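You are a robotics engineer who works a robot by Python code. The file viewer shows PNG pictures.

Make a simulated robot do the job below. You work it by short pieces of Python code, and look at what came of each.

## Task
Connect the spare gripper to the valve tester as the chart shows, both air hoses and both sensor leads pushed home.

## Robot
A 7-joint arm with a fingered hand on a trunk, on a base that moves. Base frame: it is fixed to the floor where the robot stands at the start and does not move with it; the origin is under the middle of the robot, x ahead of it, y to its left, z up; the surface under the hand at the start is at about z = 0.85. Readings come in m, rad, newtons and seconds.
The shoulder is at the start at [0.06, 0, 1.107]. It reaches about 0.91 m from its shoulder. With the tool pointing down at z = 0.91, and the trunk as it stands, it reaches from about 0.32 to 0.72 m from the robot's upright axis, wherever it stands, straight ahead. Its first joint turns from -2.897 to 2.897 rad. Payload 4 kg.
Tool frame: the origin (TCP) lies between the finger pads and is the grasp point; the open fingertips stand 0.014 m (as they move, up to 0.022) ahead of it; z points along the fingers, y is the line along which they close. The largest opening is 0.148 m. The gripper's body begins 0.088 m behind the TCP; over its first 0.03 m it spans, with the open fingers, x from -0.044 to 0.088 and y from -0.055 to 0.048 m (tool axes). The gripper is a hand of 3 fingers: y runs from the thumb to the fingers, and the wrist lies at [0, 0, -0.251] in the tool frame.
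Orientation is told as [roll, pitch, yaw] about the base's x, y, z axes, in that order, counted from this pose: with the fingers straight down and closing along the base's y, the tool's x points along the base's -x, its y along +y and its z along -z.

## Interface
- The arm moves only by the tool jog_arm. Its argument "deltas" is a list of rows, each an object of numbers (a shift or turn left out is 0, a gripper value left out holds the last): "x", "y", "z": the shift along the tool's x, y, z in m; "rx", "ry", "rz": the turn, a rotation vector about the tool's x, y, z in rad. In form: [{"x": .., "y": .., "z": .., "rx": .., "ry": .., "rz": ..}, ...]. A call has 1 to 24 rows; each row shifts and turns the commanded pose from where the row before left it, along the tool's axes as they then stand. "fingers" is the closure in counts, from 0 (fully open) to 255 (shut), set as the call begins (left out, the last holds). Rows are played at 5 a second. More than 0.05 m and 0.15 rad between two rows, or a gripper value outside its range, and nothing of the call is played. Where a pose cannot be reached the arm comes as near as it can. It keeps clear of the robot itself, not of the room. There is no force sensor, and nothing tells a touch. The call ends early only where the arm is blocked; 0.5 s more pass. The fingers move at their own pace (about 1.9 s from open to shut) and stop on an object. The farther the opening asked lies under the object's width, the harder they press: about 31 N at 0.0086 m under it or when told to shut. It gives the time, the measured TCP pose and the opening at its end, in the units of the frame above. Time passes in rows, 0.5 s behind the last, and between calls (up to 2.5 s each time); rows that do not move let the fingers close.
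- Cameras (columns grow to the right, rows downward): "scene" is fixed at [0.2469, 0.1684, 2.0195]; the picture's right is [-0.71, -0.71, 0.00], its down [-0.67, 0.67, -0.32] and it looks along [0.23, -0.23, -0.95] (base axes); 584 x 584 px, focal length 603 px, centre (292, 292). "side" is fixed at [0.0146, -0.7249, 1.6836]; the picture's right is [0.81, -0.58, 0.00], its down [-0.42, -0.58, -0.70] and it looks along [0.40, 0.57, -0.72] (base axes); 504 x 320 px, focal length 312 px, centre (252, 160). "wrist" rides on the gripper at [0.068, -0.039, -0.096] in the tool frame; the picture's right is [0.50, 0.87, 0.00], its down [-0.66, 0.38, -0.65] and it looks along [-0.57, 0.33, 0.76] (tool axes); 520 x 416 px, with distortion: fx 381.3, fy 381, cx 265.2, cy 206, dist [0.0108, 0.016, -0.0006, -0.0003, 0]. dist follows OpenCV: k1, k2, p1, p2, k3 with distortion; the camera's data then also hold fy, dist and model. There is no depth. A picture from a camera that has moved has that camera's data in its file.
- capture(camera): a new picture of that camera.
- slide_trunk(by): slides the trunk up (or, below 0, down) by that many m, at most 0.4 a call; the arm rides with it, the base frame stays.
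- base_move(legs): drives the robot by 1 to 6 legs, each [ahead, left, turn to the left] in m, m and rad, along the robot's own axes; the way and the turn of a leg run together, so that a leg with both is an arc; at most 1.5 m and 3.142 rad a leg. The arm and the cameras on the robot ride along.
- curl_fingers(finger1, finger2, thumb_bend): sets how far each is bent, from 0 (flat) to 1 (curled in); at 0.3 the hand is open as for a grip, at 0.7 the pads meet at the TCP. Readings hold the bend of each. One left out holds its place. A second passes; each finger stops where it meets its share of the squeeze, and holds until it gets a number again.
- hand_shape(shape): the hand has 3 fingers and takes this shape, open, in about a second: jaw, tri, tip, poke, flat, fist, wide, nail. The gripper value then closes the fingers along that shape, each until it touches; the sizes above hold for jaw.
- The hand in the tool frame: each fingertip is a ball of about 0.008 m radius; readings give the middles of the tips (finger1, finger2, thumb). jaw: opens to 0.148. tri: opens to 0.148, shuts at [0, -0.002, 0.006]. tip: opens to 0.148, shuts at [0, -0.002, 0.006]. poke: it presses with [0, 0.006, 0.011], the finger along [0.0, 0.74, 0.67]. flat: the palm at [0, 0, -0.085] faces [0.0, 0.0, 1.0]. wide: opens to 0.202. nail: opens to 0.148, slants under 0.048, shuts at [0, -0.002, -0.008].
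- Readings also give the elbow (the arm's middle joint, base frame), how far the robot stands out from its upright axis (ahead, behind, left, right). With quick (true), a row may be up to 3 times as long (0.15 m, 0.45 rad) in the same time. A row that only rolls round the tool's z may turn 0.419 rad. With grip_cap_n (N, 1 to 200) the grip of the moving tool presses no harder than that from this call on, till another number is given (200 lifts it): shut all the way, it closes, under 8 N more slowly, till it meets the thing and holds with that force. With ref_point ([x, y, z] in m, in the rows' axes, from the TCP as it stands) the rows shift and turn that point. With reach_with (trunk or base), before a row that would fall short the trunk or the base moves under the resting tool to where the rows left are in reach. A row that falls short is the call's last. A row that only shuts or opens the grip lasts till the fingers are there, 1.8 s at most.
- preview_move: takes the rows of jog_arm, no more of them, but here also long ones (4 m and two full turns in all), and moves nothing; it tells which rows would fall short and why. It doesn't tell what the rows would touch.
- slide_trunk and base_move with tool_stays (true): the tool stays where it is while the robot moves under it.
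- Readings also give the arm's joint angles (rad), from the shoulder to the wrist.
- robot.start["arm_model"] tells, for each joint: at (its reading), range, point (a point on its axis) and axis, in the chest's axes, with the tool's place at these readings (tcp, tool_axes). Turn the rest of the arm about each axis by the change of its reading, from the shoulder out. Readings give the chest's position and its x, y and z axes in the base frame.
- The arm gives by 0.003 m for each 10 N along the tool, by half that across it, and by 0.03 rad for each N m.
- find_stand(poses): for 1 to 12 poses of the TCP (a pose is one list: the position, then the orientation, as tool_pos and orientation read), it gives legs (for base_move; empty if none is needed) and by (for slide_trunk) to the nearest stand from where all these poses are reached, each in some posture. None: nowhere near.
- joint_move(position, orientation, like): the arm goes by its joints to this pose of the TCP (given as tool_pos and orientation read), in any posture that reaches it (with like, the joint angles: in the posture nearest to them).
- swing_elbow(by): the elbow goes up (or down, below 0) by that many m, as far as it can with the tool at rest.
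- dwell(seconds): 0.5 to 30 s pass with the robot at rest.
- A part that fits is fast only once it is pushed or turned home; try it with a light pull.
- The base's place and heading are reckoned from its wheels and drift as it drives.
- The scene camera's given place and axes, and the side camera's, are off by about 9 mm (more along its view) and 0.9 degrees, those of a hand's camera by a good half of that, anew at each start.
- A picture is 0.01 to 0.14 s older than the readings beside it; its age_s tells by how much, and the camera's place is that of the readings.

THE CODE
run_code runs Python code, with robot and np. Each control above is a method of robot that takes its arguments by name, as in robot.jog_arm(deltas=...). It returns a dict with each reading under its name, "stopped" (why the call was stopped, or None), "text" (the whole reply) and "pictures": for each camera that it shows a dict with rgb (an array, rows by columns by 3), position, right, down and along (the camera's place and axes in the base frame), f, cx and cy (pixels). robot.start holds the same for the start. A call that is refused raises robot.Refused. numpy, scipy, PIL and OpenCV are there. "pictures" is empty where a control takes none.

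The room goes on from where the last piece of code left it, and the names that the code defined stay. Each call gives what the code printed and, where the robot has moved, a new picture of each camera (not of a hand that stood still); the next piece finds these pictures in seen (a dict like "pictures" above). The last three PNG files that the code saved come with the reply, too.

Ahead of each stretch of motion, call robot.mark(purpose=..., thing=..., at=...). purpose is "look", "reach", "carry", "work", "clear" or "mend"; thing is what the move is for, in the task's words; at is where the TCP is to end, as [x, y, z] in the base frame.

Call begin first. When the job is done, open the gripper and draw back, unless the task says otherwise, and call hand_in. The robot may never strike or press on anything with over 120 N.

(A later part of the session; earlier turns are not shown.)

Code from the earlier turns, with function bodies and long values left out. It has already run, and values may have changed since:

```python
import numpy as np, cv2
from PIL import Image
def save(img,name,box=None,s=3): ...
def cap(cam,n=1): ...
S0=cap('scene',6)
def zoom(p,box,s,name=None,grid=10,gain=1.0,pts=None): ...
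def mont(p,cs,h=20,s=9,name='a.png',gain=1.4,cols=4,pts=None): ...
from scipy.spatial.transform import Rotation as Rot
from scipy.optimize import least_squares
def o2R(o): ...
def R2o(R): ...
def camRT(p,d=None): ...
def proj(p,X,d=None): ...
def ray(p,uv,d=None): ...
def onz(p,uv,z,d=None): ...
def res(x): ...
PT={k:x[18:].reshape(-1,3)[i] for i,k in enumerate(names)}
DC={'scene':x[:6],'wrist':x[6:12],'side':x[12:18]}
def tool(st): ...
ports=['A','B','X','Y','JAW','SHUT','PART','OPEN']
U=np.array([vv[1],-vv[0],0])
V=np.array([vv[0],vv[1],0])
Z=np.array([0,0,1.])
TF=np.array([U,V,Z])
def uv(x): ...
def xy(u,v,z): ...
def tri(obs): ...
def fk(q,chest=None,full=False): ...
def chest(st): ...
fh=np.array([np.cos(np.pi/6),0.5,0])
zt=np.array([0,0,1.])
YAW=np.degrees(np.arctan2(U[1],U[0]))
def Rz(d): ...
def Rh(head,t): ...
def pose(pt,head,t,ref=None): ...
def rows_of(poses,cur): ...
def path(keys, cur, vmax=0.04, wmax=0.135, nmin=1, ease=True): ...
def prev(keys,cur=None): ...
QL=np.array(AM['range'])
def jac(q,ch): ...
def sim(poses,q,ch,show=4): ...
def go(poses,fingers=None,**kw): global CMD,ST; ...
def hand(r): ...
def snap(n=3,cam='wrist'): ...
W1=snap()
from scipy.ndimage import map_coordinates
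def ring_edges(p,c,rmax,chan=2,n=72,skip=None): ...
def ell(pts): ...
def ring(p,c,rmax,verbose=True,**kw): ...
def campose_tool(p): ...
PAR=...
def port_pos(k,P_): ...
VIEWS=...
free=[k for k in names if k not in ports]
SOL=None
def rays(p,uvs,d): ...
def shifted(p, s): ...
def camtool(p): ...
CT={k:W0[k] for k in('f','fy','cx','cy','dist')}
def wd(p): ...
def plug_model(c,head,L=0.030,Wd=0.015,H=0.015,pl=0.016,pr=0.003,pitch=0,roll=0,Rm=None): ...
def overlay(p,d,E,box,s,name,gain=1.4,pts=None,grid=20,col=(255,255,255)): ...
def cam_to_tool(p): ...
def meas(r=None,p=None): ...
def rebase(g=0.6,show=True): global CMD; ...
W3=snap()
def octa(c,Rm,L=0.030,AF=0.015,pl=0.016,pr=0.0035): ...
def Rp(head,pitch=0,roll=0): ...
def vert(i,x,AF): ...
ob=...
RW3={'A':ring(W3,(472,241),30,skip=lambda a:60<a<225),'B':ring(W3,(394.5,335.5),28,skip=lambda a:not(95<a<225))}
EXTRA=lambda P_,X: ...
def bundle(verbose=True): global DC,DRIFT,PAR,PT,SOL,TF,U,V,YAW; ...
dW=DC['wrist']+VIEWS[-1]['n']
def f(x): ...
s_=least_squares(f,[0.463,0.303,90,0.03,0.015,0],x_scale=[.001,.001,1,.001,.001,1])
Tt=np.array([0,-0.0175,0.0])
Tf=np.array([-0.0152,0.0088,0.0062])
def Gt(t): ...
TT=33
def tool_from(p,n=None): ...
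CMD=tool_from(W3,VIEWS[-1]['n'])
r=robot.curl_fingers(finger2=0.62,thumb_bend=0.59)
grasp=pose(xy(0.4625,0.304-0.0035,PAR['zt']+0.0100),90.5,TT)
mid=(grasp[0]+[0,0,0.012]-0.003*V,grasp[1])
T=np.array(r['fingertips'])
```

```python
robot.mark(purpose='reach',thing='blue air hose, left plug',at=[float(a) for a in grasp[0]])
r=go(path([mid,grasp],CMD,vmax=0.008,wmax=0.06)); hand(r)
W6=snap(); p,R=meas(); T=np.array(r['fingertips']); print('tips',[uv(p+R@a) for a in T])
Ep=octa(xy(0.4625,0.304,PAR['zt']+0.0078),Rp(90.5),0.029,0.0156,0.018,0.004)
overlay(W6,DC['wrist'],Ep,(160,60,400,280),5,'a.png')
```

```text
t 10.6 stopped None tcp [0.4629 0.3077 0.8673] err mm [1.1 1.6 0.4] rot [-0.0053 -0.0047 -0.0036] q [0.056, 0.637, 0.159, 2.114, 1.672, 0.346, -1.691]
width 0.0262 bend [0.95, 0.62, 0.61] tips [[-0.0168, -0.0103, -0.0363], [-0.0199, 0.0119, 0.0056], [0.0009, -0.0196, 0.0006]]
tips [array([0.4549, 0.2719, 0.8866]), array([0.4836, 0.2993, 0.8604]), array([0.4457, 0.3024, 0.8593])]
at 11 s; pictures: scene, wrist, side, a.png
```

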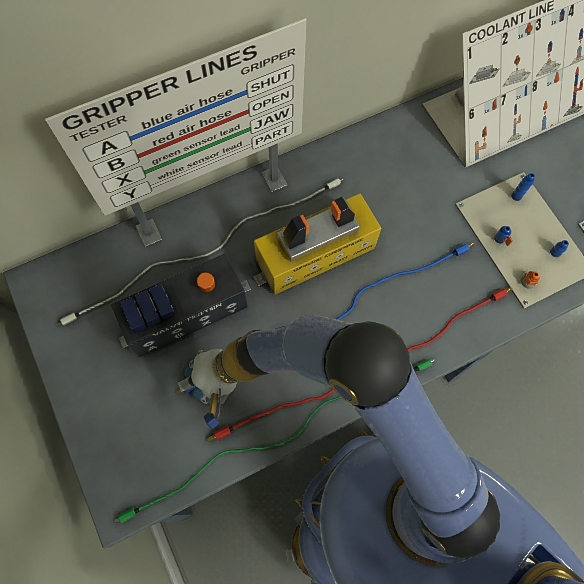

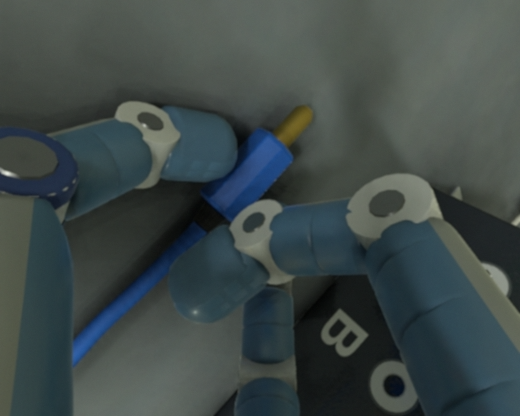

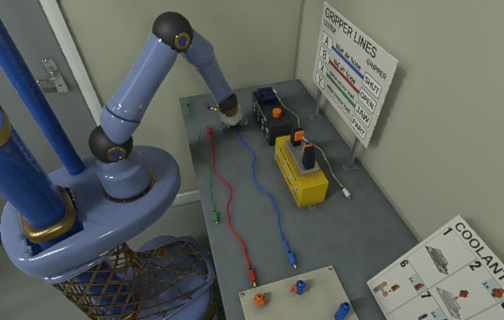

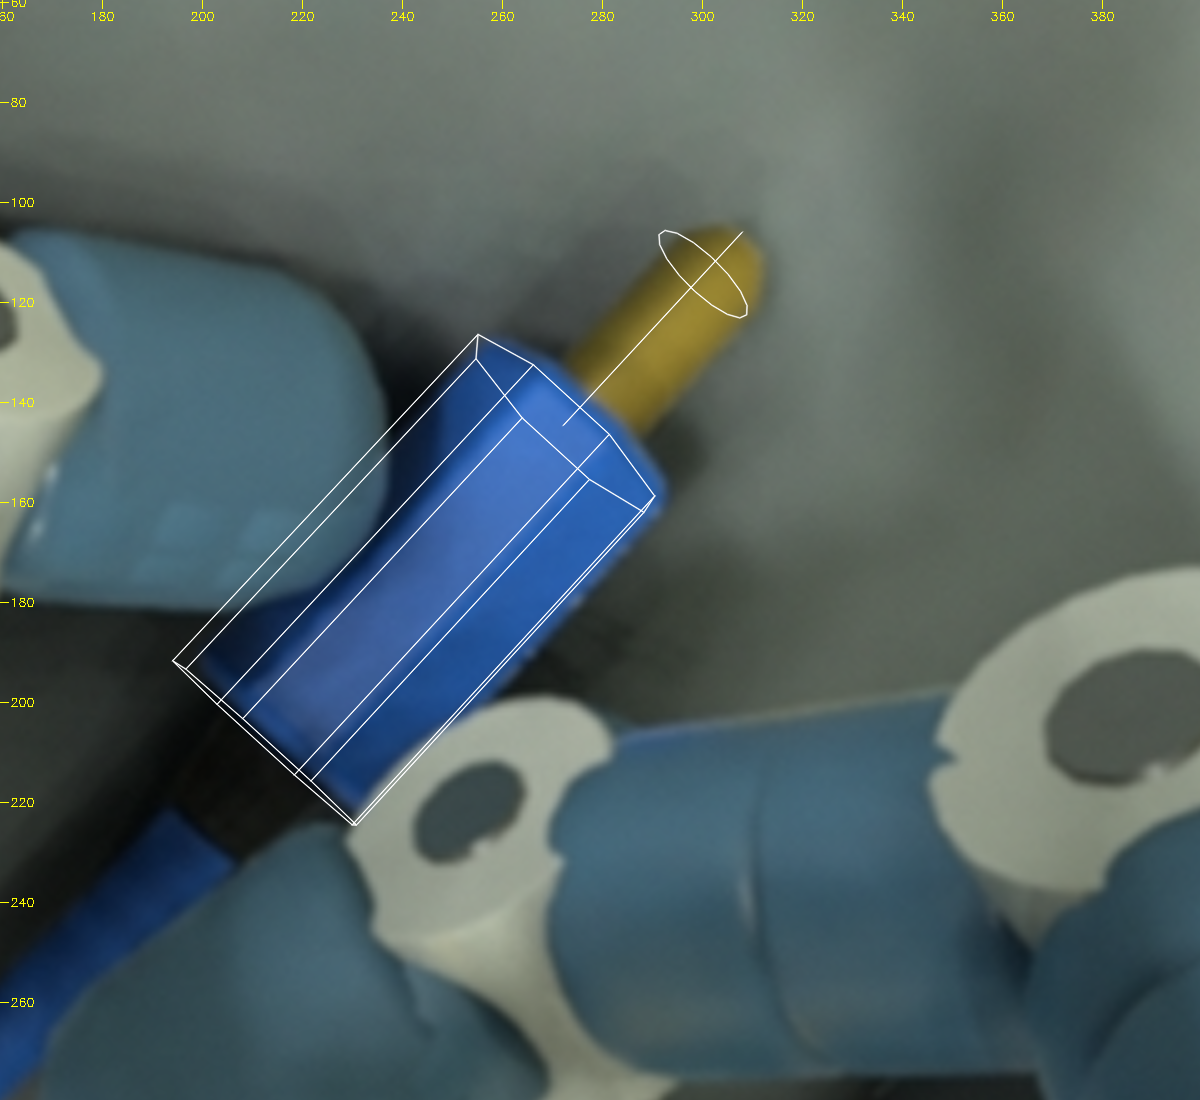

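```python
RW6={'B':ring(W6,(393,386),30,skip=lambda a:a>290 or a<25)}
VIEWS.append(dict(p=W6,cam='wrist',pts=dict(pin1=(301.3,115.3)),rings=RW6,sig=1.0,stand=0))
bundle()
p,R=tool_from(W6,VIEWS[-1]['n']); print('tips',[uv(p+R@a) for a in T],uv(PT['pin1']))
```

```text
in [393.6103 385.3326] [ 20.4  22.7 151.8] 0.12 out [394.1604 386.2823] [ 46.8  53.2 149.7] 0.10 52
scene rms 0.38; side rms 0.61; wrist rms 0.46; wrist rms 0.34; wrist rms 0.58; wrist rms 0.32; 
{'yaw': (-0.328, 0.0033), 'ut': (0.562, 0.0013), 'ug': (0.5619, 0.0013), 'vt': (0.2565, 0.002), 'vg': (-0.0431, 0.002), 'sp': (0.0579, 0.0001), 'zp': (0.9041, 0.0017), 'zt': (0.8499, 0.0017), 'Ro': (0.0101, 0.0001), 'hp': (0.0082, 0.0007), 'fo': (0.002, 0.0007), 'fz': (0.0009, 0.0016)}
wrist [-0.001   0.0043  0.0051  0.0036 -0.0022 -0.0075] sd [0.0006 0.0011 0.0021 0.0021 0.002  0.003 ]
noise [[ 0.001   0.0011 -0.     -0.001   0.0005  0.0002]
 [-0.0004 -0.      0.0001  0.0001 -0.0004  0.    ]]
drift [array([0., 0., 0.])]
tips [array([0.4543, 0.2718, 0.8867]), array([0.483 , 0.2992, 0.8605]), array([0.4451, 0.3023, 0.8595])] [0.4621 0.3322 0.8576]
at 11 s; pictures: none, as the robot has not moved
```

```python
CMD=(p,R)
g2=(p+TF.T@np.array([-0.0005,-0.002,-0.002]),R)
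r=go([g2],grip_cap_n=200); 
r=robot.curl_fingers(finger2=0.70,thumb_bend=0.70); ST=r; hand(r)
W7=snap(); p,R=meas(); T=np.array(r['fingertips']); print('tips',[uv(p+R@a) for a in T],np.linalg.norm(T[1]-T[2]))
overlay(W7,DC['wrist'],Ep,(160,60,400,280),5,'a.png')
```

```text
t 11.3 stopped None tcp [0.4629 0.306  0.8659] err mm [1.4 0.3 0. ] rot [ 0.0003 -0.0063 -0.0004] q [0.059, 0.642, 0.157, 2.114, 1.682, 0.351, -1.709]
width 0.0287 bend [0.95, 0.6, 0.78] tips [[-0.0168, -0.0103, -0.0363], [-0.0155, 0.0178, 0.0118], [0.0002, -0.0023, 0.0022]]
tips [array([0.4546, 0.2703, 0.8868]), array([0.4874, 0.3066, 0.8601]), array([0.4607, 0.3069, 0.8654])] 0.02725178893210499
at 12 s; pictures: scene, wrist, side, a.png
```

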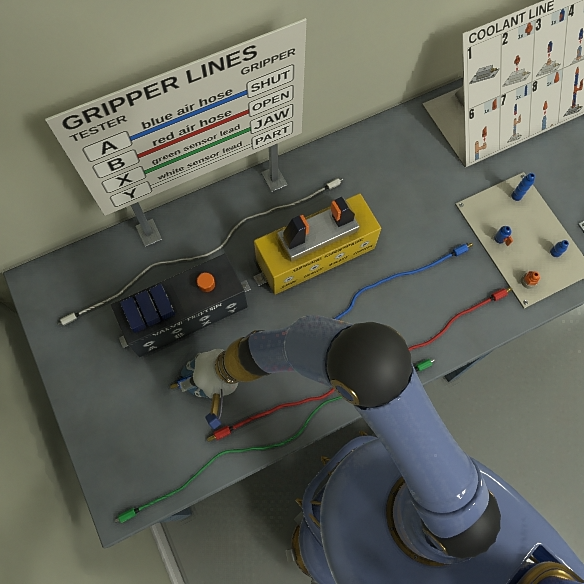

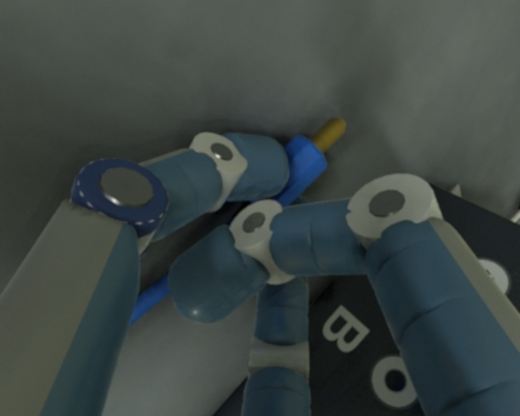

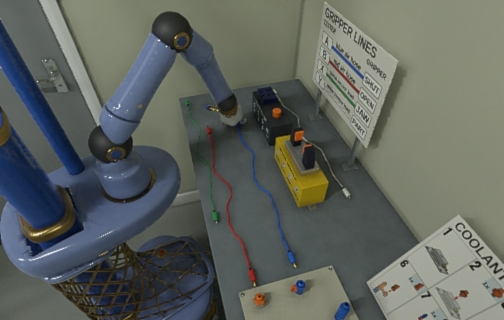

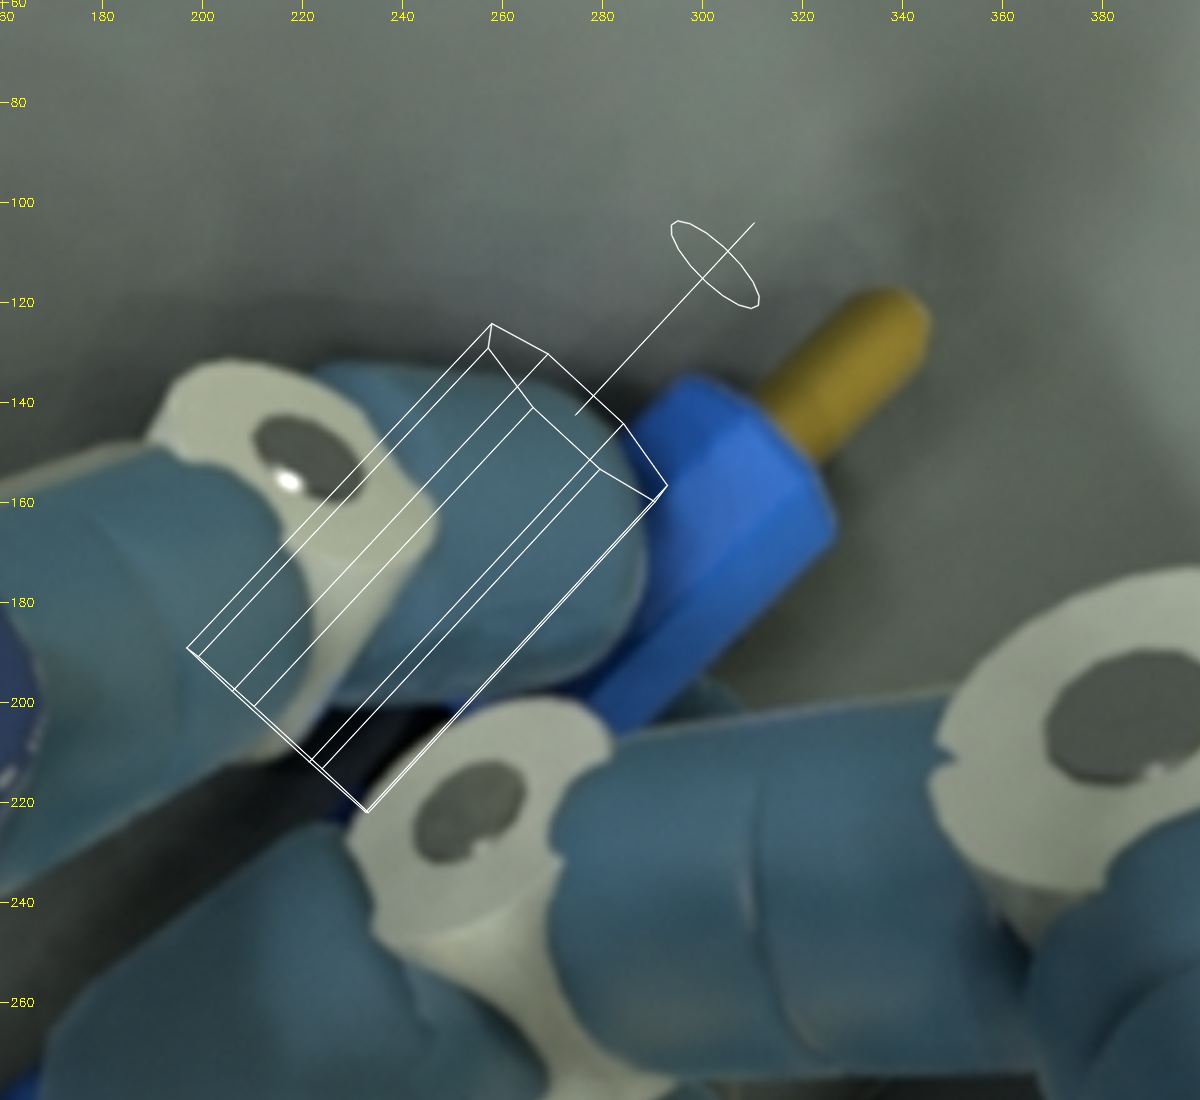

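```python
from scipy.spatial import ConvexHull
from scipy.ndimage import gaussian_filter
F1POLY=np.array([(165,275),(180,245),(222,219),(228,222),(238,203),(262,194),(285,202),(345,193),(365,174),(405,168),(436,180),(450,215),(520,305),(520,416),(165,416)],np.float32)
def occ_mask(p):
    m=np.zeros((416,520),np.uint8); cv2.fillPoly(m,[F1POLY.astype(np.int32)],1)
    T=np.array(p['st']['fingertips'])[2]
    for s in np.linspace(0,2.5,14):
        c=T+np.array([0,-0.001,0.001])+s*np.array([0,-0.013,-0.015]); q=proj(CT,c,DC['wrist']); Rc,t=camRT(CT,DC['wrist'])
        cv2.circle(m,(int(q[0]),int(q[1])),int(381*0.0112/((c-t)@Rc[:,2])),1,-1)
    return m
def model_pts(dm,camo):
    # edge sample points (model frame), with tangents and kind; camo = camera origin in the model frame
    L,AF,pl,pr,ch=dm['L'],dm['AF'],dm['pl'],dm['pr'],dm['ch']; P_=[];T_=[];K=[]
    vis=[]
    for i in range(8):
        a=(i+1)*np.pi/4; n=np.array([0,np.cos(a),np.sin(a)]); d=camo-n*AF/2; vis.append(d@n/np.linalg.norm(d))
    for i in range(8):
        if max(vis[i],vis[i-1])>0.0:
            a,b=vert(i,-L/2,AF),vert(i,L/2,AF)
            if 0<min(vis[i],vis[i-1])<0.15: pass
            else:
                for s in np.linspace(.08,.92,12): P_.append(a+(b-a)*s);T_.append(b-a);K.append(0)
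        if vis[i]>0.2:
            for sx in(1,-1):
                a,b=vert(i,sx*L/2,AF),vert(i+1,sx*L/2,AF)
                for s in np.linspace(.2,.8,4): P_.append(a+(b-a)*s);T_.append(b-a);K.append(1 if sx>0 else 2)
    c=camo[1:]; ang=np.arctan2(c[1],c[0]); da=np.arccos(pr/np.linalg.norm(c))
    hid=max(0,(L/2-camo[0])/np.linalg.norm(c))*AF/2*0.9
    for sg in(1,-1):
        a=ang+sg*da
        for x in np.linspace(L/2+hid+0.001,L/2+pl-ch-0.0005,8): P_.append(np.array([x,pr*np.cos(a),pr*np.sin(a)]));T_.append(np.array([1.,0,0]));K.append(3)
    rt=dm['rt']; side=ang if camo[0]<L/2+pl else ang+np.pi
    for a in side+np.linspace(-.7,.7,6):
        P_.append(np.array([L/2+pl,rt*np.cos(a),rt*np.sin(a)]));T_.append(np.array([0,-np.sin(a),np.cos(a)]));K.append(4)
    return np.array(P_),np.array(T_),np.array(K)
def find_edges(g,mask,q,nr,w):
    ss=np.arange(-w,w+.01,0.2); X=q[:,None,:]+nr[:,None,:]*ss[None,:,None]; tg=np.c_[-nr[:,1],nr[:,0]]
    pr=0
    for o in(-1,0,1): pr=pr+np.stack([map_coordinates(g[:,:,c],[X[...,1]+o*tg[:,1:2],X[...,0]+o*tg[:,0:1]],order=1,mode='nearest') for c in range(3)],-1)/3
    gr=np.linalg.norm(np.gradient(pr,0.2,axis=1),axis=-1); gr=gaussian_filter(gr,(0,2.0)); i=np.argmax(gr*np.exp(-(ss/w)**2*0.3),1); j=np.arange(len(q))
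    ok=(i>1)&(i<len(ss)-2)&(gr[j,i]>1.5); E=X[j,i]
    ins=(E[:,0]>1)&(E[:,0]<g.shape[1]-2)&(E[:,1]>1)&(E[:,1]<g.shape[0]-2); ok&=ins
    if mask is not None: ok&=mask[np.clip(E[:,1].astype(int),0,415),np.clip(E[:,0].astype(int),0,519)]==0
    return E,ok,np.minimum(gr[j,i]/6,1)
def fit_plug(views,posefun,x0,xs,prior=None,ws=(6,4,2.5,2),name=None,box=None,gain=1.5):
    # views: (picture, camera dict, correction, mask); posefun(x,i)->(centre,R,dims)
    x=np.array(x0,float)
    for w in ws:
        M=[]
        for i,(p,cam,d,mask) in enumerate(views):
            c,R,dm=posefun(x,i); camo=R.T@(camRT(cam,d)[1]-c); P_,T_,K=model_pts(dm,camo)
            q=proj(cam,c+P_@R.T,d); q2=proj(cam,c+(P_+T_/np.linalg.norm(T_,axis=1)[:,None]*1e-4)@R.T,d); tg=(q2-q)/np.linalg.norm(q2-q,axis=1)[:,None]; nr=np.c_[-tg[:,1],tg[:,0]]
            E,ok,wt=find_edges(p['rgbf'],mask,q,nr,w); M.append((camo,nr,E,ok,wt,len(P_),dm))
        def f(x):
            r=[]
            for i,((p,cam,d,mask),(camo,nr,E,ok,wt,n,dm0)) in enumerate(zip(views,M)):
                c,R,dm=posefun(x,i); P_=model_pts(dm,camo)[0]
                if len(P_)!=n: P_=model_pts(dm0,camo)[0]
                r+=list((((proj(cam,c+P_@R.T,d)-E)*nr).sum(1)*wt/0.7)[ok])
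            if prior: r+=list(prior(x))
            return np.array(r)
        s=least_squares(f,x,x_scale=xs,loss='soft_l1',f_scale=1.0); x=s.x
    sd=np.sqrt(np.diag(np.linalg.pinv(s.jac.T@s.jac)))
    if name:
        ims=[]
        for i,((p,cam,d,mask),m) in enumerate(zip(views,M)):
            c,R,dm=posefun(x,i); q=proj(cam,c+R[:,0]*0.006,d); h=box or 80; bx=(int(q[0])-h,int(q[1])-h,int(q[0])+h,int(q[1])+h); sc=min(960/(2*h),1500/len(views)/(2*h))
            b=zoom(p,bx,sc,None,20,gain); P_=model_pts(dm,m[0])[0]
            for qq,ok in zip(proj(cam,c+P_@R.T,d),m[3]): cv2.circle(b,tuple(int(round(a)) for a in (qq-bx[:2]+.5)*sc-.5),2,(255,0,255) if ok else (255,255,0),-1)
            ims.append(b)
        Image.fromarray(np.hstack(ims)).save(name)
    return x,sd,float(np.sqrt(np.mean(s.fun**2))),len(s.fun)
vs=[(W3,W3,DC['wrist']+VIEWS[-2]['n'],occ_mask(W3)),(W6,W6,DC['wrist']+VIEWS[-1]['n'],occ_mask(W6))]
def pf(x,i): return xy(x[0]+i*x[8],x[1]+i*x[9],PAR['zt']+x[4]/2),Rp(x[2]),dict(L=x[3],AF=x[4],pl=x[5],pr=x[6],ch=0.003,rt=x[7])
print(fit_plug(vs,pf,[0.4625,0.304,90.5,0.029,0.0156,0.018,0.0036,0.002,0,0],[1e-3,1e-3,1]+[1e-3]*7,prior=lambda x:[(x[7]-0.002)/0.0005],name='a.png'))
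```

```text
(array([ 0.4625,  0.3038, 90.5211,  0.0293,  0.0156,  0.0159,  0.0036,  0.0024,  0.0001,  0.0008]), array([0.0001, 0.0001, 0.1715, 0.0001, 0.0001, 0.0003, 0.    , 0.0005, 0.0001, 0.0001]), 0.6433099927366154, 171)
at 12 s; pictures: a.png
```

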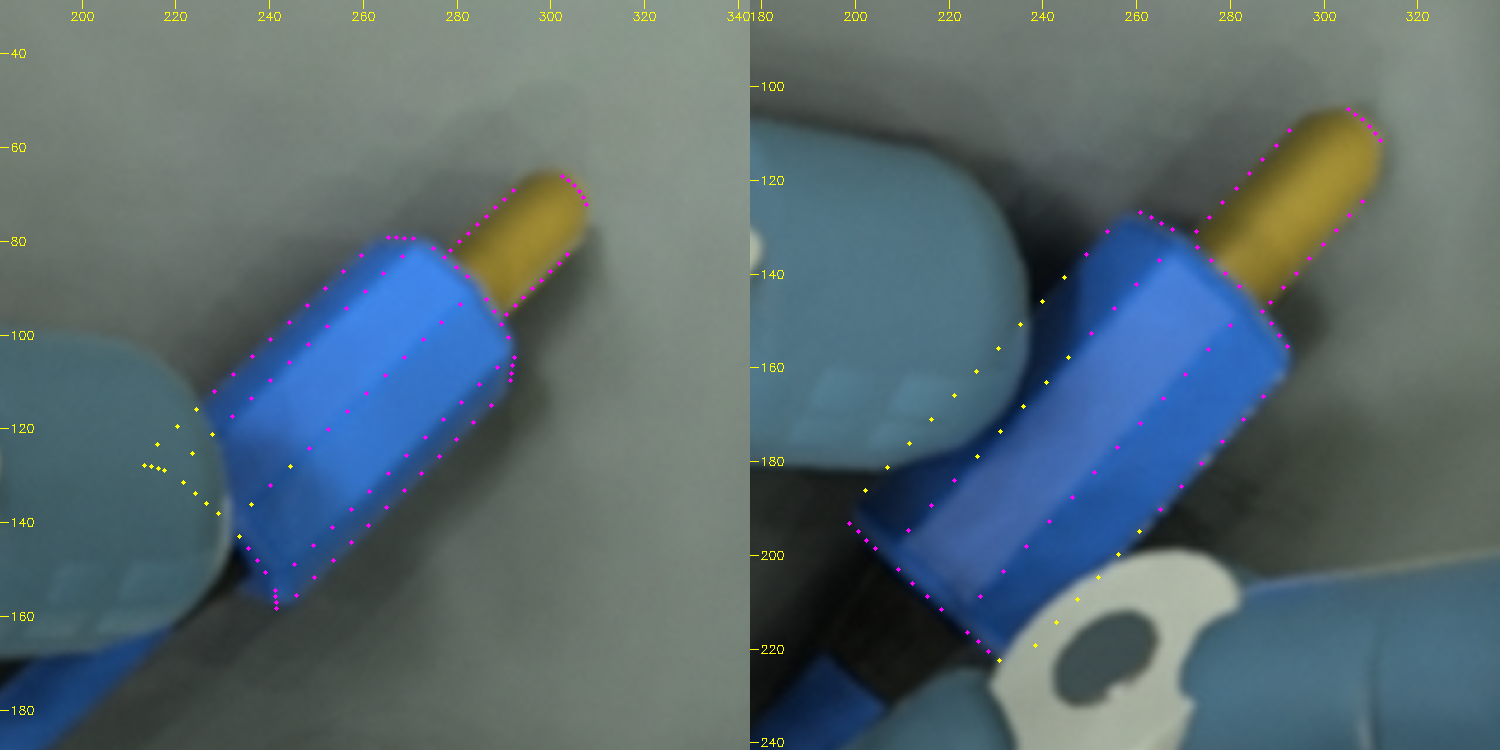

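```python
AIR=dict(L=0.0293,AF=0.0156,pl=0.0159,pr=0.0036,ch=0.003,rt=0.0024)
def fit_in_hand(p,c0,R0_,dm,name='a.png',sig=(0.003,0.2),tipprior=True,ws=(8,5,3,2),pitch_sig=None):
    # pose in the tool frame
    T=np.array(p['st']['fingertips']); mid=(T[1]+T[2])/2
    def pf(x,i): return c0+R0_@x[:3],R0_@Rot.from_rotvec(x[3:]).as_matrix(),dm
    def pri(x):
        c,R,_=pf(x,0); r=list(x[:3]/sig[0]/3)+list(x[3:]/sig[1])
        if tipprior: m=R.T@(mid-c); r+=[m[1]/0.001,m[2]/0.002]
        if pitch_sig: r+=[x[4]/pitch_sig]
        return r
    x,sd,rms,n=fit_plug([(p,CT,DC['wrist'],occ_mask(p))],pf,np.zeros(6),[1e-3]*3+[.03]*3,prior=pri,ws=ws,name=name)
    c,R,_=pf(x,0); pt,Rt=tool_from(p); Rw=TF@Rt@R
    print('shift mm',np.round(x[:3]*1e3,1),'deg',np.round(np.degrees(x[3:]),1),'sd',np.round(sd[:3]*1e3,1),np.round(np.degrees(sd[3:]),1),'rms %.2f'%rms,n)
    print(' world centre',uv(pt+Rt@c),'head %.1f pitch %.1f'%(np.degrees(np.arctan2(Rw[1,0],Rw[0,0])),np.degrees(np.arcsin(Rw[2,0]))),'tips in plug frame mm',np.round((T[1:]-c)@R*1e3,1).tolist())
    return c,R
def to_tool(p,c,R):
    pt,Rt=tool_from(p); return Rt.T@(c-pt),Rt.T@R
c0,Rr=to_tool(W7,xy(0.474,0.308,0.8615),Rp(86,0,-10))
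H=fit_in_hand(W7,c0,Rr,AIR)
H=fit_in_hand(W7,*H,AIR)
```

```text
shift mm [ 4.2  0.4 -1.8] deg [14.1  0.6 -0.4] sd [0.4 0.6 0.8] [1.3 0.6 0.7] rms 0.53 60
 world centre [0.4742 0.3122 0.8597] head 85.6 pitch -0.6 tips in plug frame mm [[-4.1, -13.2, 1.5], [-5.9, 13.8, 4.9]]
shift mm [ 0.  0. -0.] deg [ 0.2 -0.  -0. ] sd [0.4 0.8 0.6] [1.3 0.6 0.7] rms 0.50 60
 world centre [0.4742 0.3122 0.8597] head 85.6 pitch -0.6 tips in plug frame mm [[-4.1, -13.2, 1.6], [-5.9, 13.8, 4.8]]
at 12 s; pictures: a.png
```

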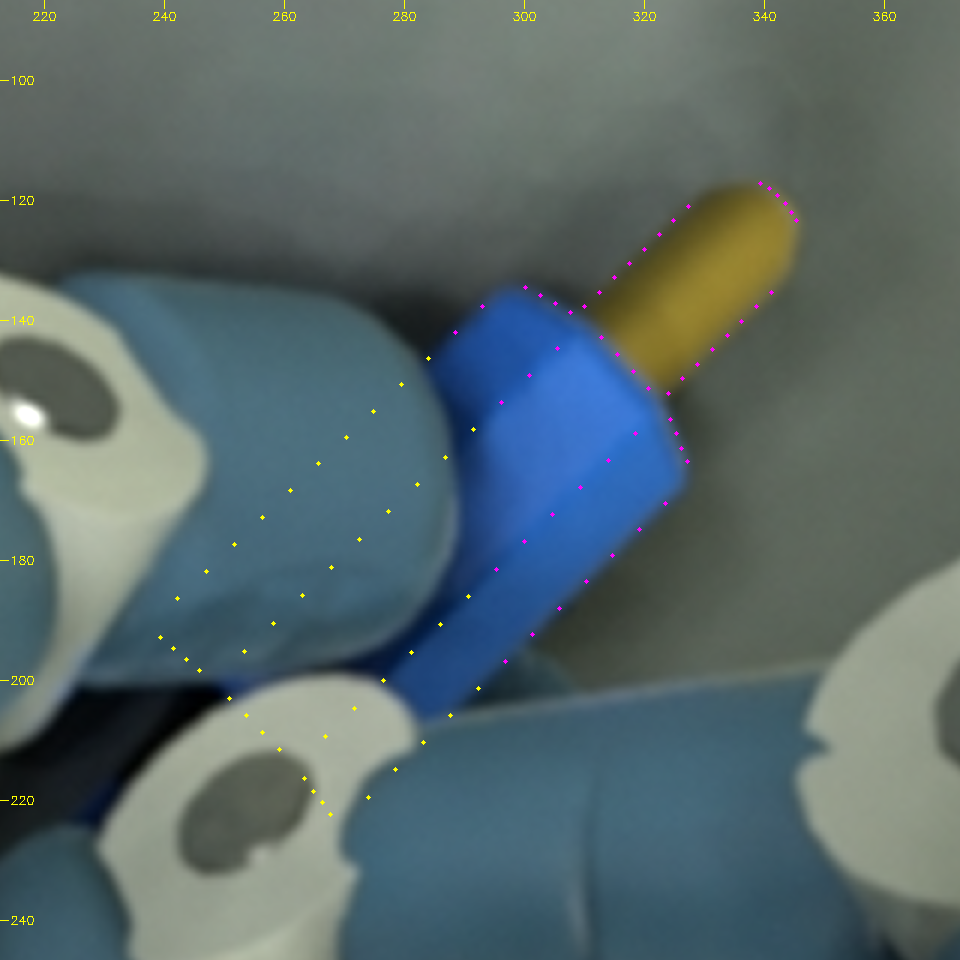

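```python
def tipoff(dm): return dm['L']/2+dm['pl']
def plug_to_tool(tip,Rplug,H,dm):
    c=tip-Rplug[:,0]*tipoff(dm); R=Rplug@H[1].T; return c-R@H[0],R
def level(H,Rtool,head=0,pitch=0):
    # plug orientation with given heading and pitch, keeping the hand's roll about the plug axis
    Rw=Rtool@H[1]; f=Rw[:,0]; l=np.cross(Z,f); l/=np.linalg.norm(l); B=np.array([f,l,np.cross(f,l)]).T
    return Rp(head,pitch)@(B.T@Rw)
CMD=tool_from(W7)
Rpl=level(H,CMD[1],0)
preA=plug_to_tool(PT['A']-0.015*U,Rpl,H,AIR)
k1=(CMD[0]+[0,0,0.025],CMD[1])
k2=plug_to_tool(xy(0.517,0.345,0.908),level(H,CMD[1],25),H,AIR)
pp=path([k1,k2,preA],CMD,vmax=0.02,wmax=0.12); print(len(pp))
q=sim(pp,ST['joint angles'],chest(ST),3); tx=prev(pp); print(tx)
if tx.startswith('every'):
    robot.mark(purpose='carry',thing='blue air hose plug to tester port A',at=[float(a) for a in preA[0]])
    r=go(pp); hand(r); W8=snap(); H=fit_in_hand(W8,*H,AIR)
```

```text
14
0 [ 0.06  0.6   0.16  2.12  1.59  0.35 -1.61] d 0.387 elbow [0.27 0.08 1.36] err 0.0000
3 [-0.1   0.5   0.1   2.2   2.18  0.22 -1.81] d 0.365 elbow [0.23 0.1  1.38] err 0.0001
6 [-0.67  0.51 -0.36  2.18  2.85  0.13 -1.87] d 0.371 elbow [0.17 0.18 1.38] err 0.0001
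7 [-0.86  0.56 -0.52  2.14  2.86  0.08 -1.69] d 0.382 elbow [0.15 0.2  1.37] err 0.0030
9 [-1.05  0.67 -0.68  2.02  2.86 -0.1  -1.35] d 0.413 elbow [0.12 0.24 1.35] err 0.0011
12 [-1.01  0.81 -0.64  1.74  2.86 -0.45 -1.01] d 0.481 elbow [0.14 0.27 1.32] err 0.0010
13 [-1.    0.83 -0.63  1.7   2.86 -0.49 -0.97] d 0.491 elbow [0.14 0.27 1.31] err 0.0005
every row is in reach
fingertips at the last pose, as now bent (base frame): [[0.565, 0.186, 0.927], [0.591, 0.145, 0.9], [0.599, 0.171, 0.905]]
t 15.8 stopped None tcp [0.5103 0.3519 0.9074] err mm [ 0.3 -3.3 -5.2] rot [-0.0018  0.0149 -0.0043] q [-0.942, 0.81, -0.555, 1.695, 2.777, -0.511, -0.906]
width 0.026 bend [0.95, 0.69, 0.72] tips [[-0.0168, -0.0103, -0.0363], [-0.0128, -0.0047, 0.0065], [0.0005, -0.0023, 0.0004]]
shift mm [-1.7  4.1  7.4] deg [36.4 11.5 -6.7] sd [0.8 1.2 1. ] [4.9 4.2 6.9] rms 1.34 23
 world centre [0.5158 0.3459 0.9079] head -2.1 pitch -13.8 tips in plug frame mm [[-9.4, -6.4, -12.9], [-5.1, 6.8, -7.8]]
at 16 s; pictures: scene, wrist, side, a.png
```

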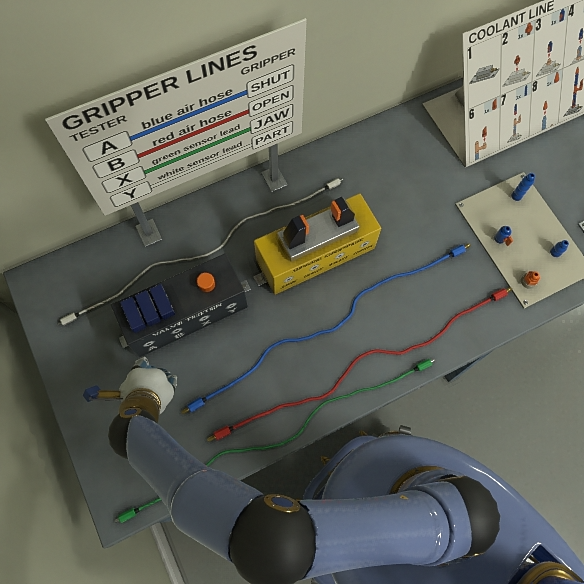

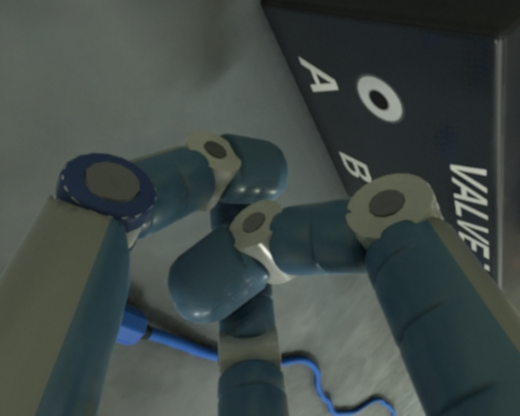

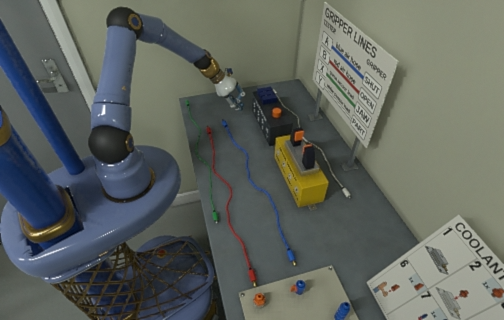

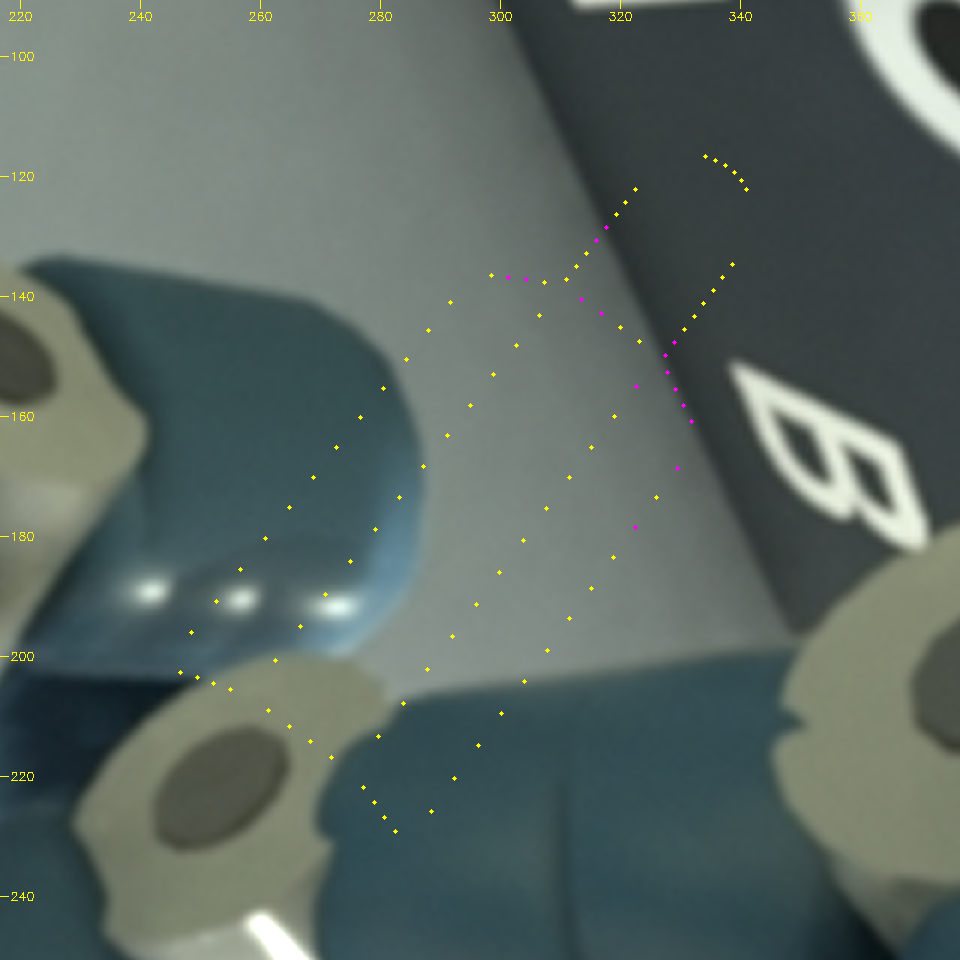

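```python
S2=cap('scene',3)
for q in ((320,515),(321,500),(326,480),(340,456),(360,443),(380,437),(400,435)): print(uv(onz(S0,q,0.92,DC['scene'])))
RW8={'A':ring(W8,(379,99),34)}
Tt=np.array([0,-0.009,0.0]); Tf=np.array([-0.0205,0.0135,0.0075]); print(np.linalg.norm(Tt-Tf))
def Gt(t):
    L_=(Tt-Tf)/np.linalg.norm(Tt-Tf); f0=np.cross(L_,-zt); f0/=np.linalg.norm(f0); u0=np.cross(f0,L_); t=np.radians(t)
    F=f0*np.cos(t)-u0*np.sin(t); return np.array([F,L_,np.cross(F,L_)]).T
PIN=(Tt+Tf)/2; TT=31; print(Gt(TT))
def ik(pt,Rt,ch,q0,n=60):
    q=np.array(q0,float)
    for it in range(n):
        p,R,J=jac(q,ch); e=np.r_[pt-p,Rot.from_matrix(Rt@R.T).as_rotvec()]
        if np.linalg.norm(e)>0.3: e*=0.3/np.linalg.norm(e)
        Jp=J.T@np.linalg.inv(J@J.T+1e-4*np.eye(6)); g=np.zeros(7); g[2]=-0.3*q[2]
        q=np.clip(q+Jp@e+(np.eye(7)-Jp@J)@g*(it<n-10),QL[:,0],QL[:,1])
    return q,np.linalg.norm(e)
tests=dict(bL=(0.43,0.29,0.858,90),A=(0.54,0.343,0.904,0),Apre=(0.5,0.343,0.904,0),OPEN=(0.5,-0.13,0.904,0),JAW=(0.5,0.04,0.904,0),bR=(0.476,-0.25,0.858,-90),rR=(0.355,-0.34,0.858,-90),rL=(0.354,0.287,0.858,90),gL=(0.297,0.5,0.858,90),gR=(0.296,-0.125,0.858,-90))
for dz in (0,-0.12,-0.22):
    ch=(np.array([0,0,1.1065+dz]),np.eye(3)); print('dz',dz)
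    for k,(u,v,z,h) in tests.items():
        pt,Rt=pose(xy(u,v,z),h,TT); q,e=ik(pt,Rt,ch,[-np.arctan2(pt[1],pt[0]),0.3,0,1.9,h/120,1,0.8-h/60]); print(' ',k,np.round(q,2),'%.3f'%e)
```

```text
[0.1409 0.1911 0.92  ]
[0.1618 0.1783 0.92  ]
[0.1874 0.1551 0.92  ]
[0.2126 0.1138 0.92  ]
[0.2165 0.071  0.92  ]
[0.2097 0.0337 0.92  ]
[ 0.1968 -0.0004  0.92  ]
in [378.2824  99.5869] [ 12.4  23.6 136.6] 0.13 out [379.3435  98.1953] [ 30.5  55.7 136. ] 0.10 71
0.031348843678834476
[[ 0.7166  0.6539  0.2426]
 [ 0.4862 -0.7177  0.4985]
 [ 0.5001 -0.2392 -0.8323]]
dz 0
  bL [-0.13  0.57  0.    2.29  2.06  0.4  -2.22] 0.000
  A [-0.5   0.82 -0.    1.49 -0.81  0.82  2.29] 0.000
  Apre [-0.56  0.76 -0.    1.62 -0.84  0.8   2.4 ] 0.000
  OPEN [ 0.46  0.42 -0.13  2.32  0.38 -0.18  0.27] 0.000
  JAW [-0.67  0.59 -0.83  2.31 -0.57 -0.02  1.82] 0.000
  bR [ 0.62  0.86  0.    1.6  -0.75  0.93  2.71] 0.000
  rR [ 0.9   0.72 -0.    1.92 -1.01  0.7   2.76] 0.000
  rL [-0.24  0.49  0.    2.51  2.45  0.47 -2.53] 0.000
  gL [-0.71  0.66  0.11  2.07  0.31 -0.18  0.11] 0.000
  gR [ 0.03  0.57 -0.41  2.39 -0.66  0.55  3.  ] 0.022
dz -0.12
  bL [-0.13  0.23  0.    2.26  1.13  0.39 -1.23] 0.000
  A [-0.5   0.64 -0.    1.41 -0.67  1.01  2.07] 0.000
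  Apre [-0.56  0.57 -0.    1.54 -0.69  1.    2.16] 0.000
  OPEN [ 0.57  0.12 -0.    2.23 -0.48  0.25  1.09] 0.000
  JAW [ 0.06  0.12 -0.    2.22 -0.87  0.5   1.89] 0.000
  bR [ 0.62  0.64  0.    1.58 -0.65  1.12  2.52] 0.000
  rR [ 0.9   0.46  0.    1.89 -0.79  0.88  2.44] 0.000
  rL [-0.24  0.07 -0.    2.48  1.33  0.3  -1.34] 0.000
  gL [-0.86  0.37 -0.07  2.04  0.17  0.15  0.3 ] 0.000
  gR [ 0.4   0.16  0.    2.36 -0.67  0.98  2.88] 0.000
dz -0.22
  bL [-0.13  0.04 -0.    2.12  0.65  0.6  -0.69] 0.000
  A [-0.5   0.56 -0.    1.23 -0.6   1.22  1.9 ] 0.000
  Apre [-0.56  0.48 -0.    1.37 -0.61  1.21  1.98] 0.000
  OPEN [ 0.57 -0.04 -0.    2.05 -0.21  0.55  0.8 ] 0.000
  JAW [ 0.06 -0.03  0.    2.05 -0.57  0.74  1.52] 0.000
  bR [ 0.62  0.52  0.    1.45 -0.6   1.33  2.37] 0.000
  rR [ 0.9   0.31  0.    1.77 -0.67  1.09  2.22] 0.000
  rL [-0.24 -0.15 -0.    2.33  0.61  0.53 -0.56] 0.000
  gL [-0.8   0.2  -0.    1.92 -0.    0.43  0.46] 0.000
  gR [ 0.4  -0.04  0.    2.22 -0.57  1.26  2.66] 0.000
at 16 s; pictures: none, as the robot has not moved
```

```python
def loc_scene(S,rear,front,dm,name=None):
    zc=PAR['zt']+dm['AF']/2; a,b=uv(onz(S,rear,zc,DC['scene'])),uv(onz(S,front,zc,DC['scene'])); c=(a+b)/2; hd=np.degrees(np.arctan2(*(b-a)[1::-1]))
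    pf=lambda x,i:(xy(x[0],x[1],zc),Rp(x[2]),dm)
    x,sd,rms,n=fit_plug([(S,S,DC['scene'],None)],pf,[c[0],c[1],hd],[1e-3,1e-3,1],ws=(2,1.5,1.5),name=name,box=22)
    print('picked',c[:2],'%.1f'%hd,'fit',x,'sd',sd,rms,n); return x
x=loc_scene(S2,(203,401.5),(189.5,408.5),AIR,'a.png')
VIEWS.append(dict(p=W8,cam='wrist',pts=dict(tBFL=(261.5,3)),rings=RW8,sig=1.5,stand=0))
zoom(W8,(230,0,520,200),4,'b.png',20,2,pts=proj(W8,np.array([PT['tBFL'],PT['tTFL'],PT['A']]),DC['wrist']))
```

```text
picked [0.4225 0.311 ] 91.6 fit [ 0.4251  0.3112 94.7239] sd [0.0002 0.0002 0.8987] 0.4219580775271062 99
at 16 s; pictures: a.png, b.png
```

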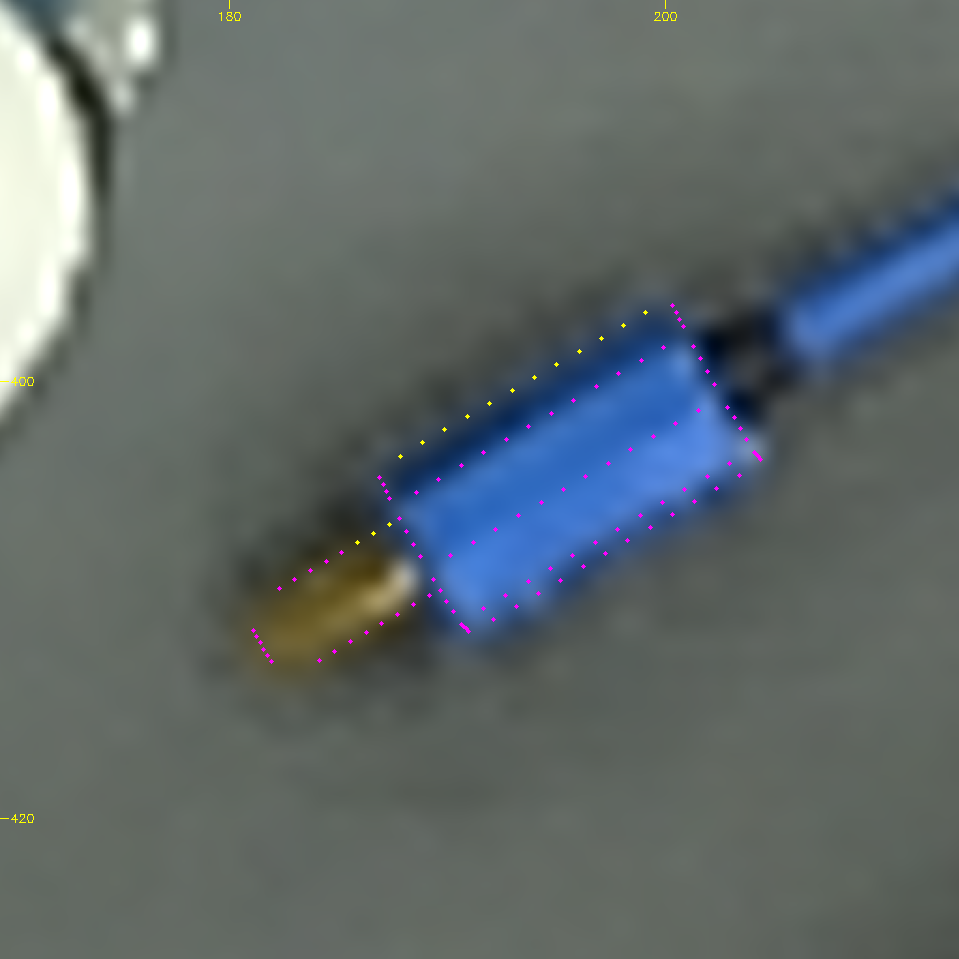

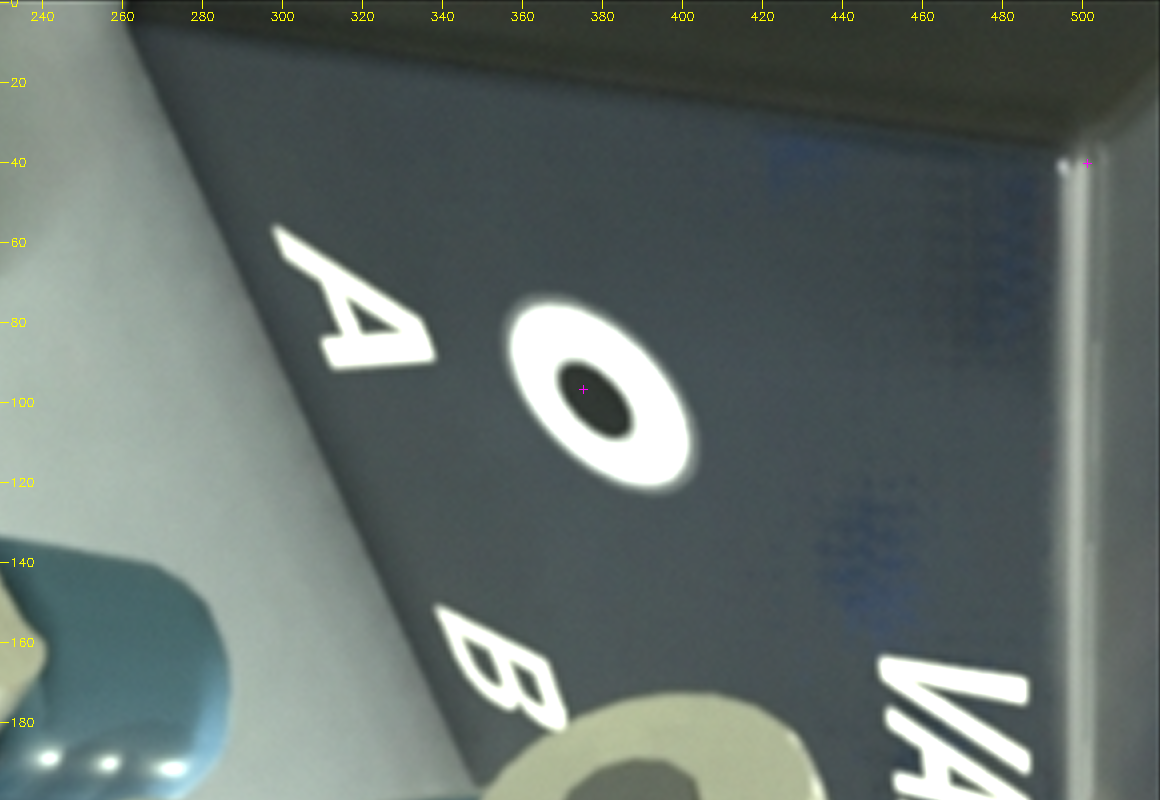

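```python
VIEWS[-1]['pts']=dict(tBFL=(261.5,5.5),tTFL=(501,36)); VIEWS[-1]['sig']=2.5
bundle()
DZ=-0.25
def pregrasp(u,v,hd,dm,back=0.035,side=0.0):
    g=pose(xy(u,v,PAR['zt']+0.008)-Rp(hd)[:,0]*0.0035,hd,TT)
    return (g[0]-Rp(hd)[:,0]*0.018+Z*back+Rp(hd)[:,1]*side,g[1]),g
pre,g=pregrasp(0.424,0.311,94,AIR,0.04)
ch2=(np.array(ST['chest position'])+[0,0,DZ],np.eye(3))
qn,e=ik(pre[0],pre[1],ch2,[-0.13,0,0,2.1,0.6,0.6,-0.6]); print(qn,e)
CMD=meas()
up=(CMD[0]-0.04*U+0.10*Z,CMD[1]); pp=path([up],CMD); qa=sim(pp,ST['joint angles'],chest(ST),10); print(prev(pp))
for s in np.linspace(0,1,9):
    p,R=fk(qa+(qn-qa)*s,chest(ST)); print(uv(p),uv(p+R@CT['position']))
print('direct')
qa=np.array(ST['joint angles'])
for s in np.linspace(0,1,9):
    p,R=fk(qa+(qn-qa)*s,chest(ST)); print(uv(p),uv(p+R@CT['position']))
```

```text
scene rms 0.41; side rms 0.62; wrist rms 0.47; wrist rms 0.33; wrist rms 0.59; wrist rms 0.32; wrist rms 0.29; 
{'yaw': (-0.3289, 0.003), 'ut': (0.5615, 0.001), 'ug': (0.5615, 0.0009), 'vt': (0.256, 0.0016), 'vg': (-0.0434, 0.0015), 'sp': (0.0579, 0.0001), 'zp': (0.9052, 0.0009), 'zt': (0.8512, 0.0011), 'Ro': (0.0101, 0.0001), 'hp': (0.0082, 0.0007), 'fo': (0.0021, 0.0005), 'fz': (-0.0004, 0.0012)}
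wrist [-0.0011  0.0055  0.0038  0.0051 -0.0025 -0.0063] sd [0.0005 0.0008 0.001  0.002  0.0018 0.0028]
noise [[-0.0004  0.0001  0.0001 -0.0001 -0.0003  0.0001]
 [-0.0003 -0.0001  0.      0.0002 -0.0002 -0.0001]]
drift [array([0., 0., 0.])]
[-0.1072 -0.0302 -0.      1.9691  0.543   0.8298 -0.6014] 2.7165165500468005e-16
0 [-0.98  0.72 -0.57  1.73  2.77 -0.56 -0.92] d 0.484 elbow [0.14 0.25 1.34] err 0.0000
2 [-1.06  0.56 -0.6   1.75  2.74 -0.71 -0.94] d 0.478 elbow [0.11 0.22 1.38] err 0.0000
every row is in reach
fingertips at the last pose, as now bent (base frame): [[0.526, 0.199, 1.026], [0.551, 0.181, 0.995], [0.559, 0.185, 1.007]]
[0.4704 0.3536 1.0081] [0.4518 0.4391 1.0962]
[0.5233 0.3628 1.0463] [0.4767 0.4378 1.1336]
[0.5558 0.3775 1.087 ] [0.4847 0.4365 1.17  ]
[0.5665 0.3926 1.1256] [0.4765 0.4315 1.2019]
[0.5564 0.4026 1.1565] [0.4548 0.4197 1.2258]
[0.5297 0.4019 1.175 ] [0.4237 0.3984 1.2395]
[0.4929 0.3856 1.1788] [0.3884 0.366  1.2429]
[0.4531 0.3499 1.1696] [0.3535 0.3222 1.2384]
[0.416  0.2933 1.1536] [0.3221 0.2679 1.2309]
direct
[0.5096 0.3548 0.9084] [0.491  0.4404 0.9965]
[0.5506 0.3699 0.9534] [0.5071 0.4437 1.0433]
[0.5742 0.3877 1.0019] [0.5086 0.4445 1.0908]
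[0.5784 0.4032 1.0507] [0.4956 0.4395 1.1358]
[0.5639 0.4112 1.0948] [0.4698 0.4259 1.1746]
[0.534  0.4071 1.129 ] [0.435  0.4022 1.2037]
[0.4949 0.3873 1.1494] [0.3958 0.3676 1.2216]
[0.4535 0.3497 1.1561] [0.357  0.3224 1.2293]
[0.416  0.2933 1.1536] [0.3221 0.2679 1.2309]
at 16 s; pictures: scene, wrist, side
```

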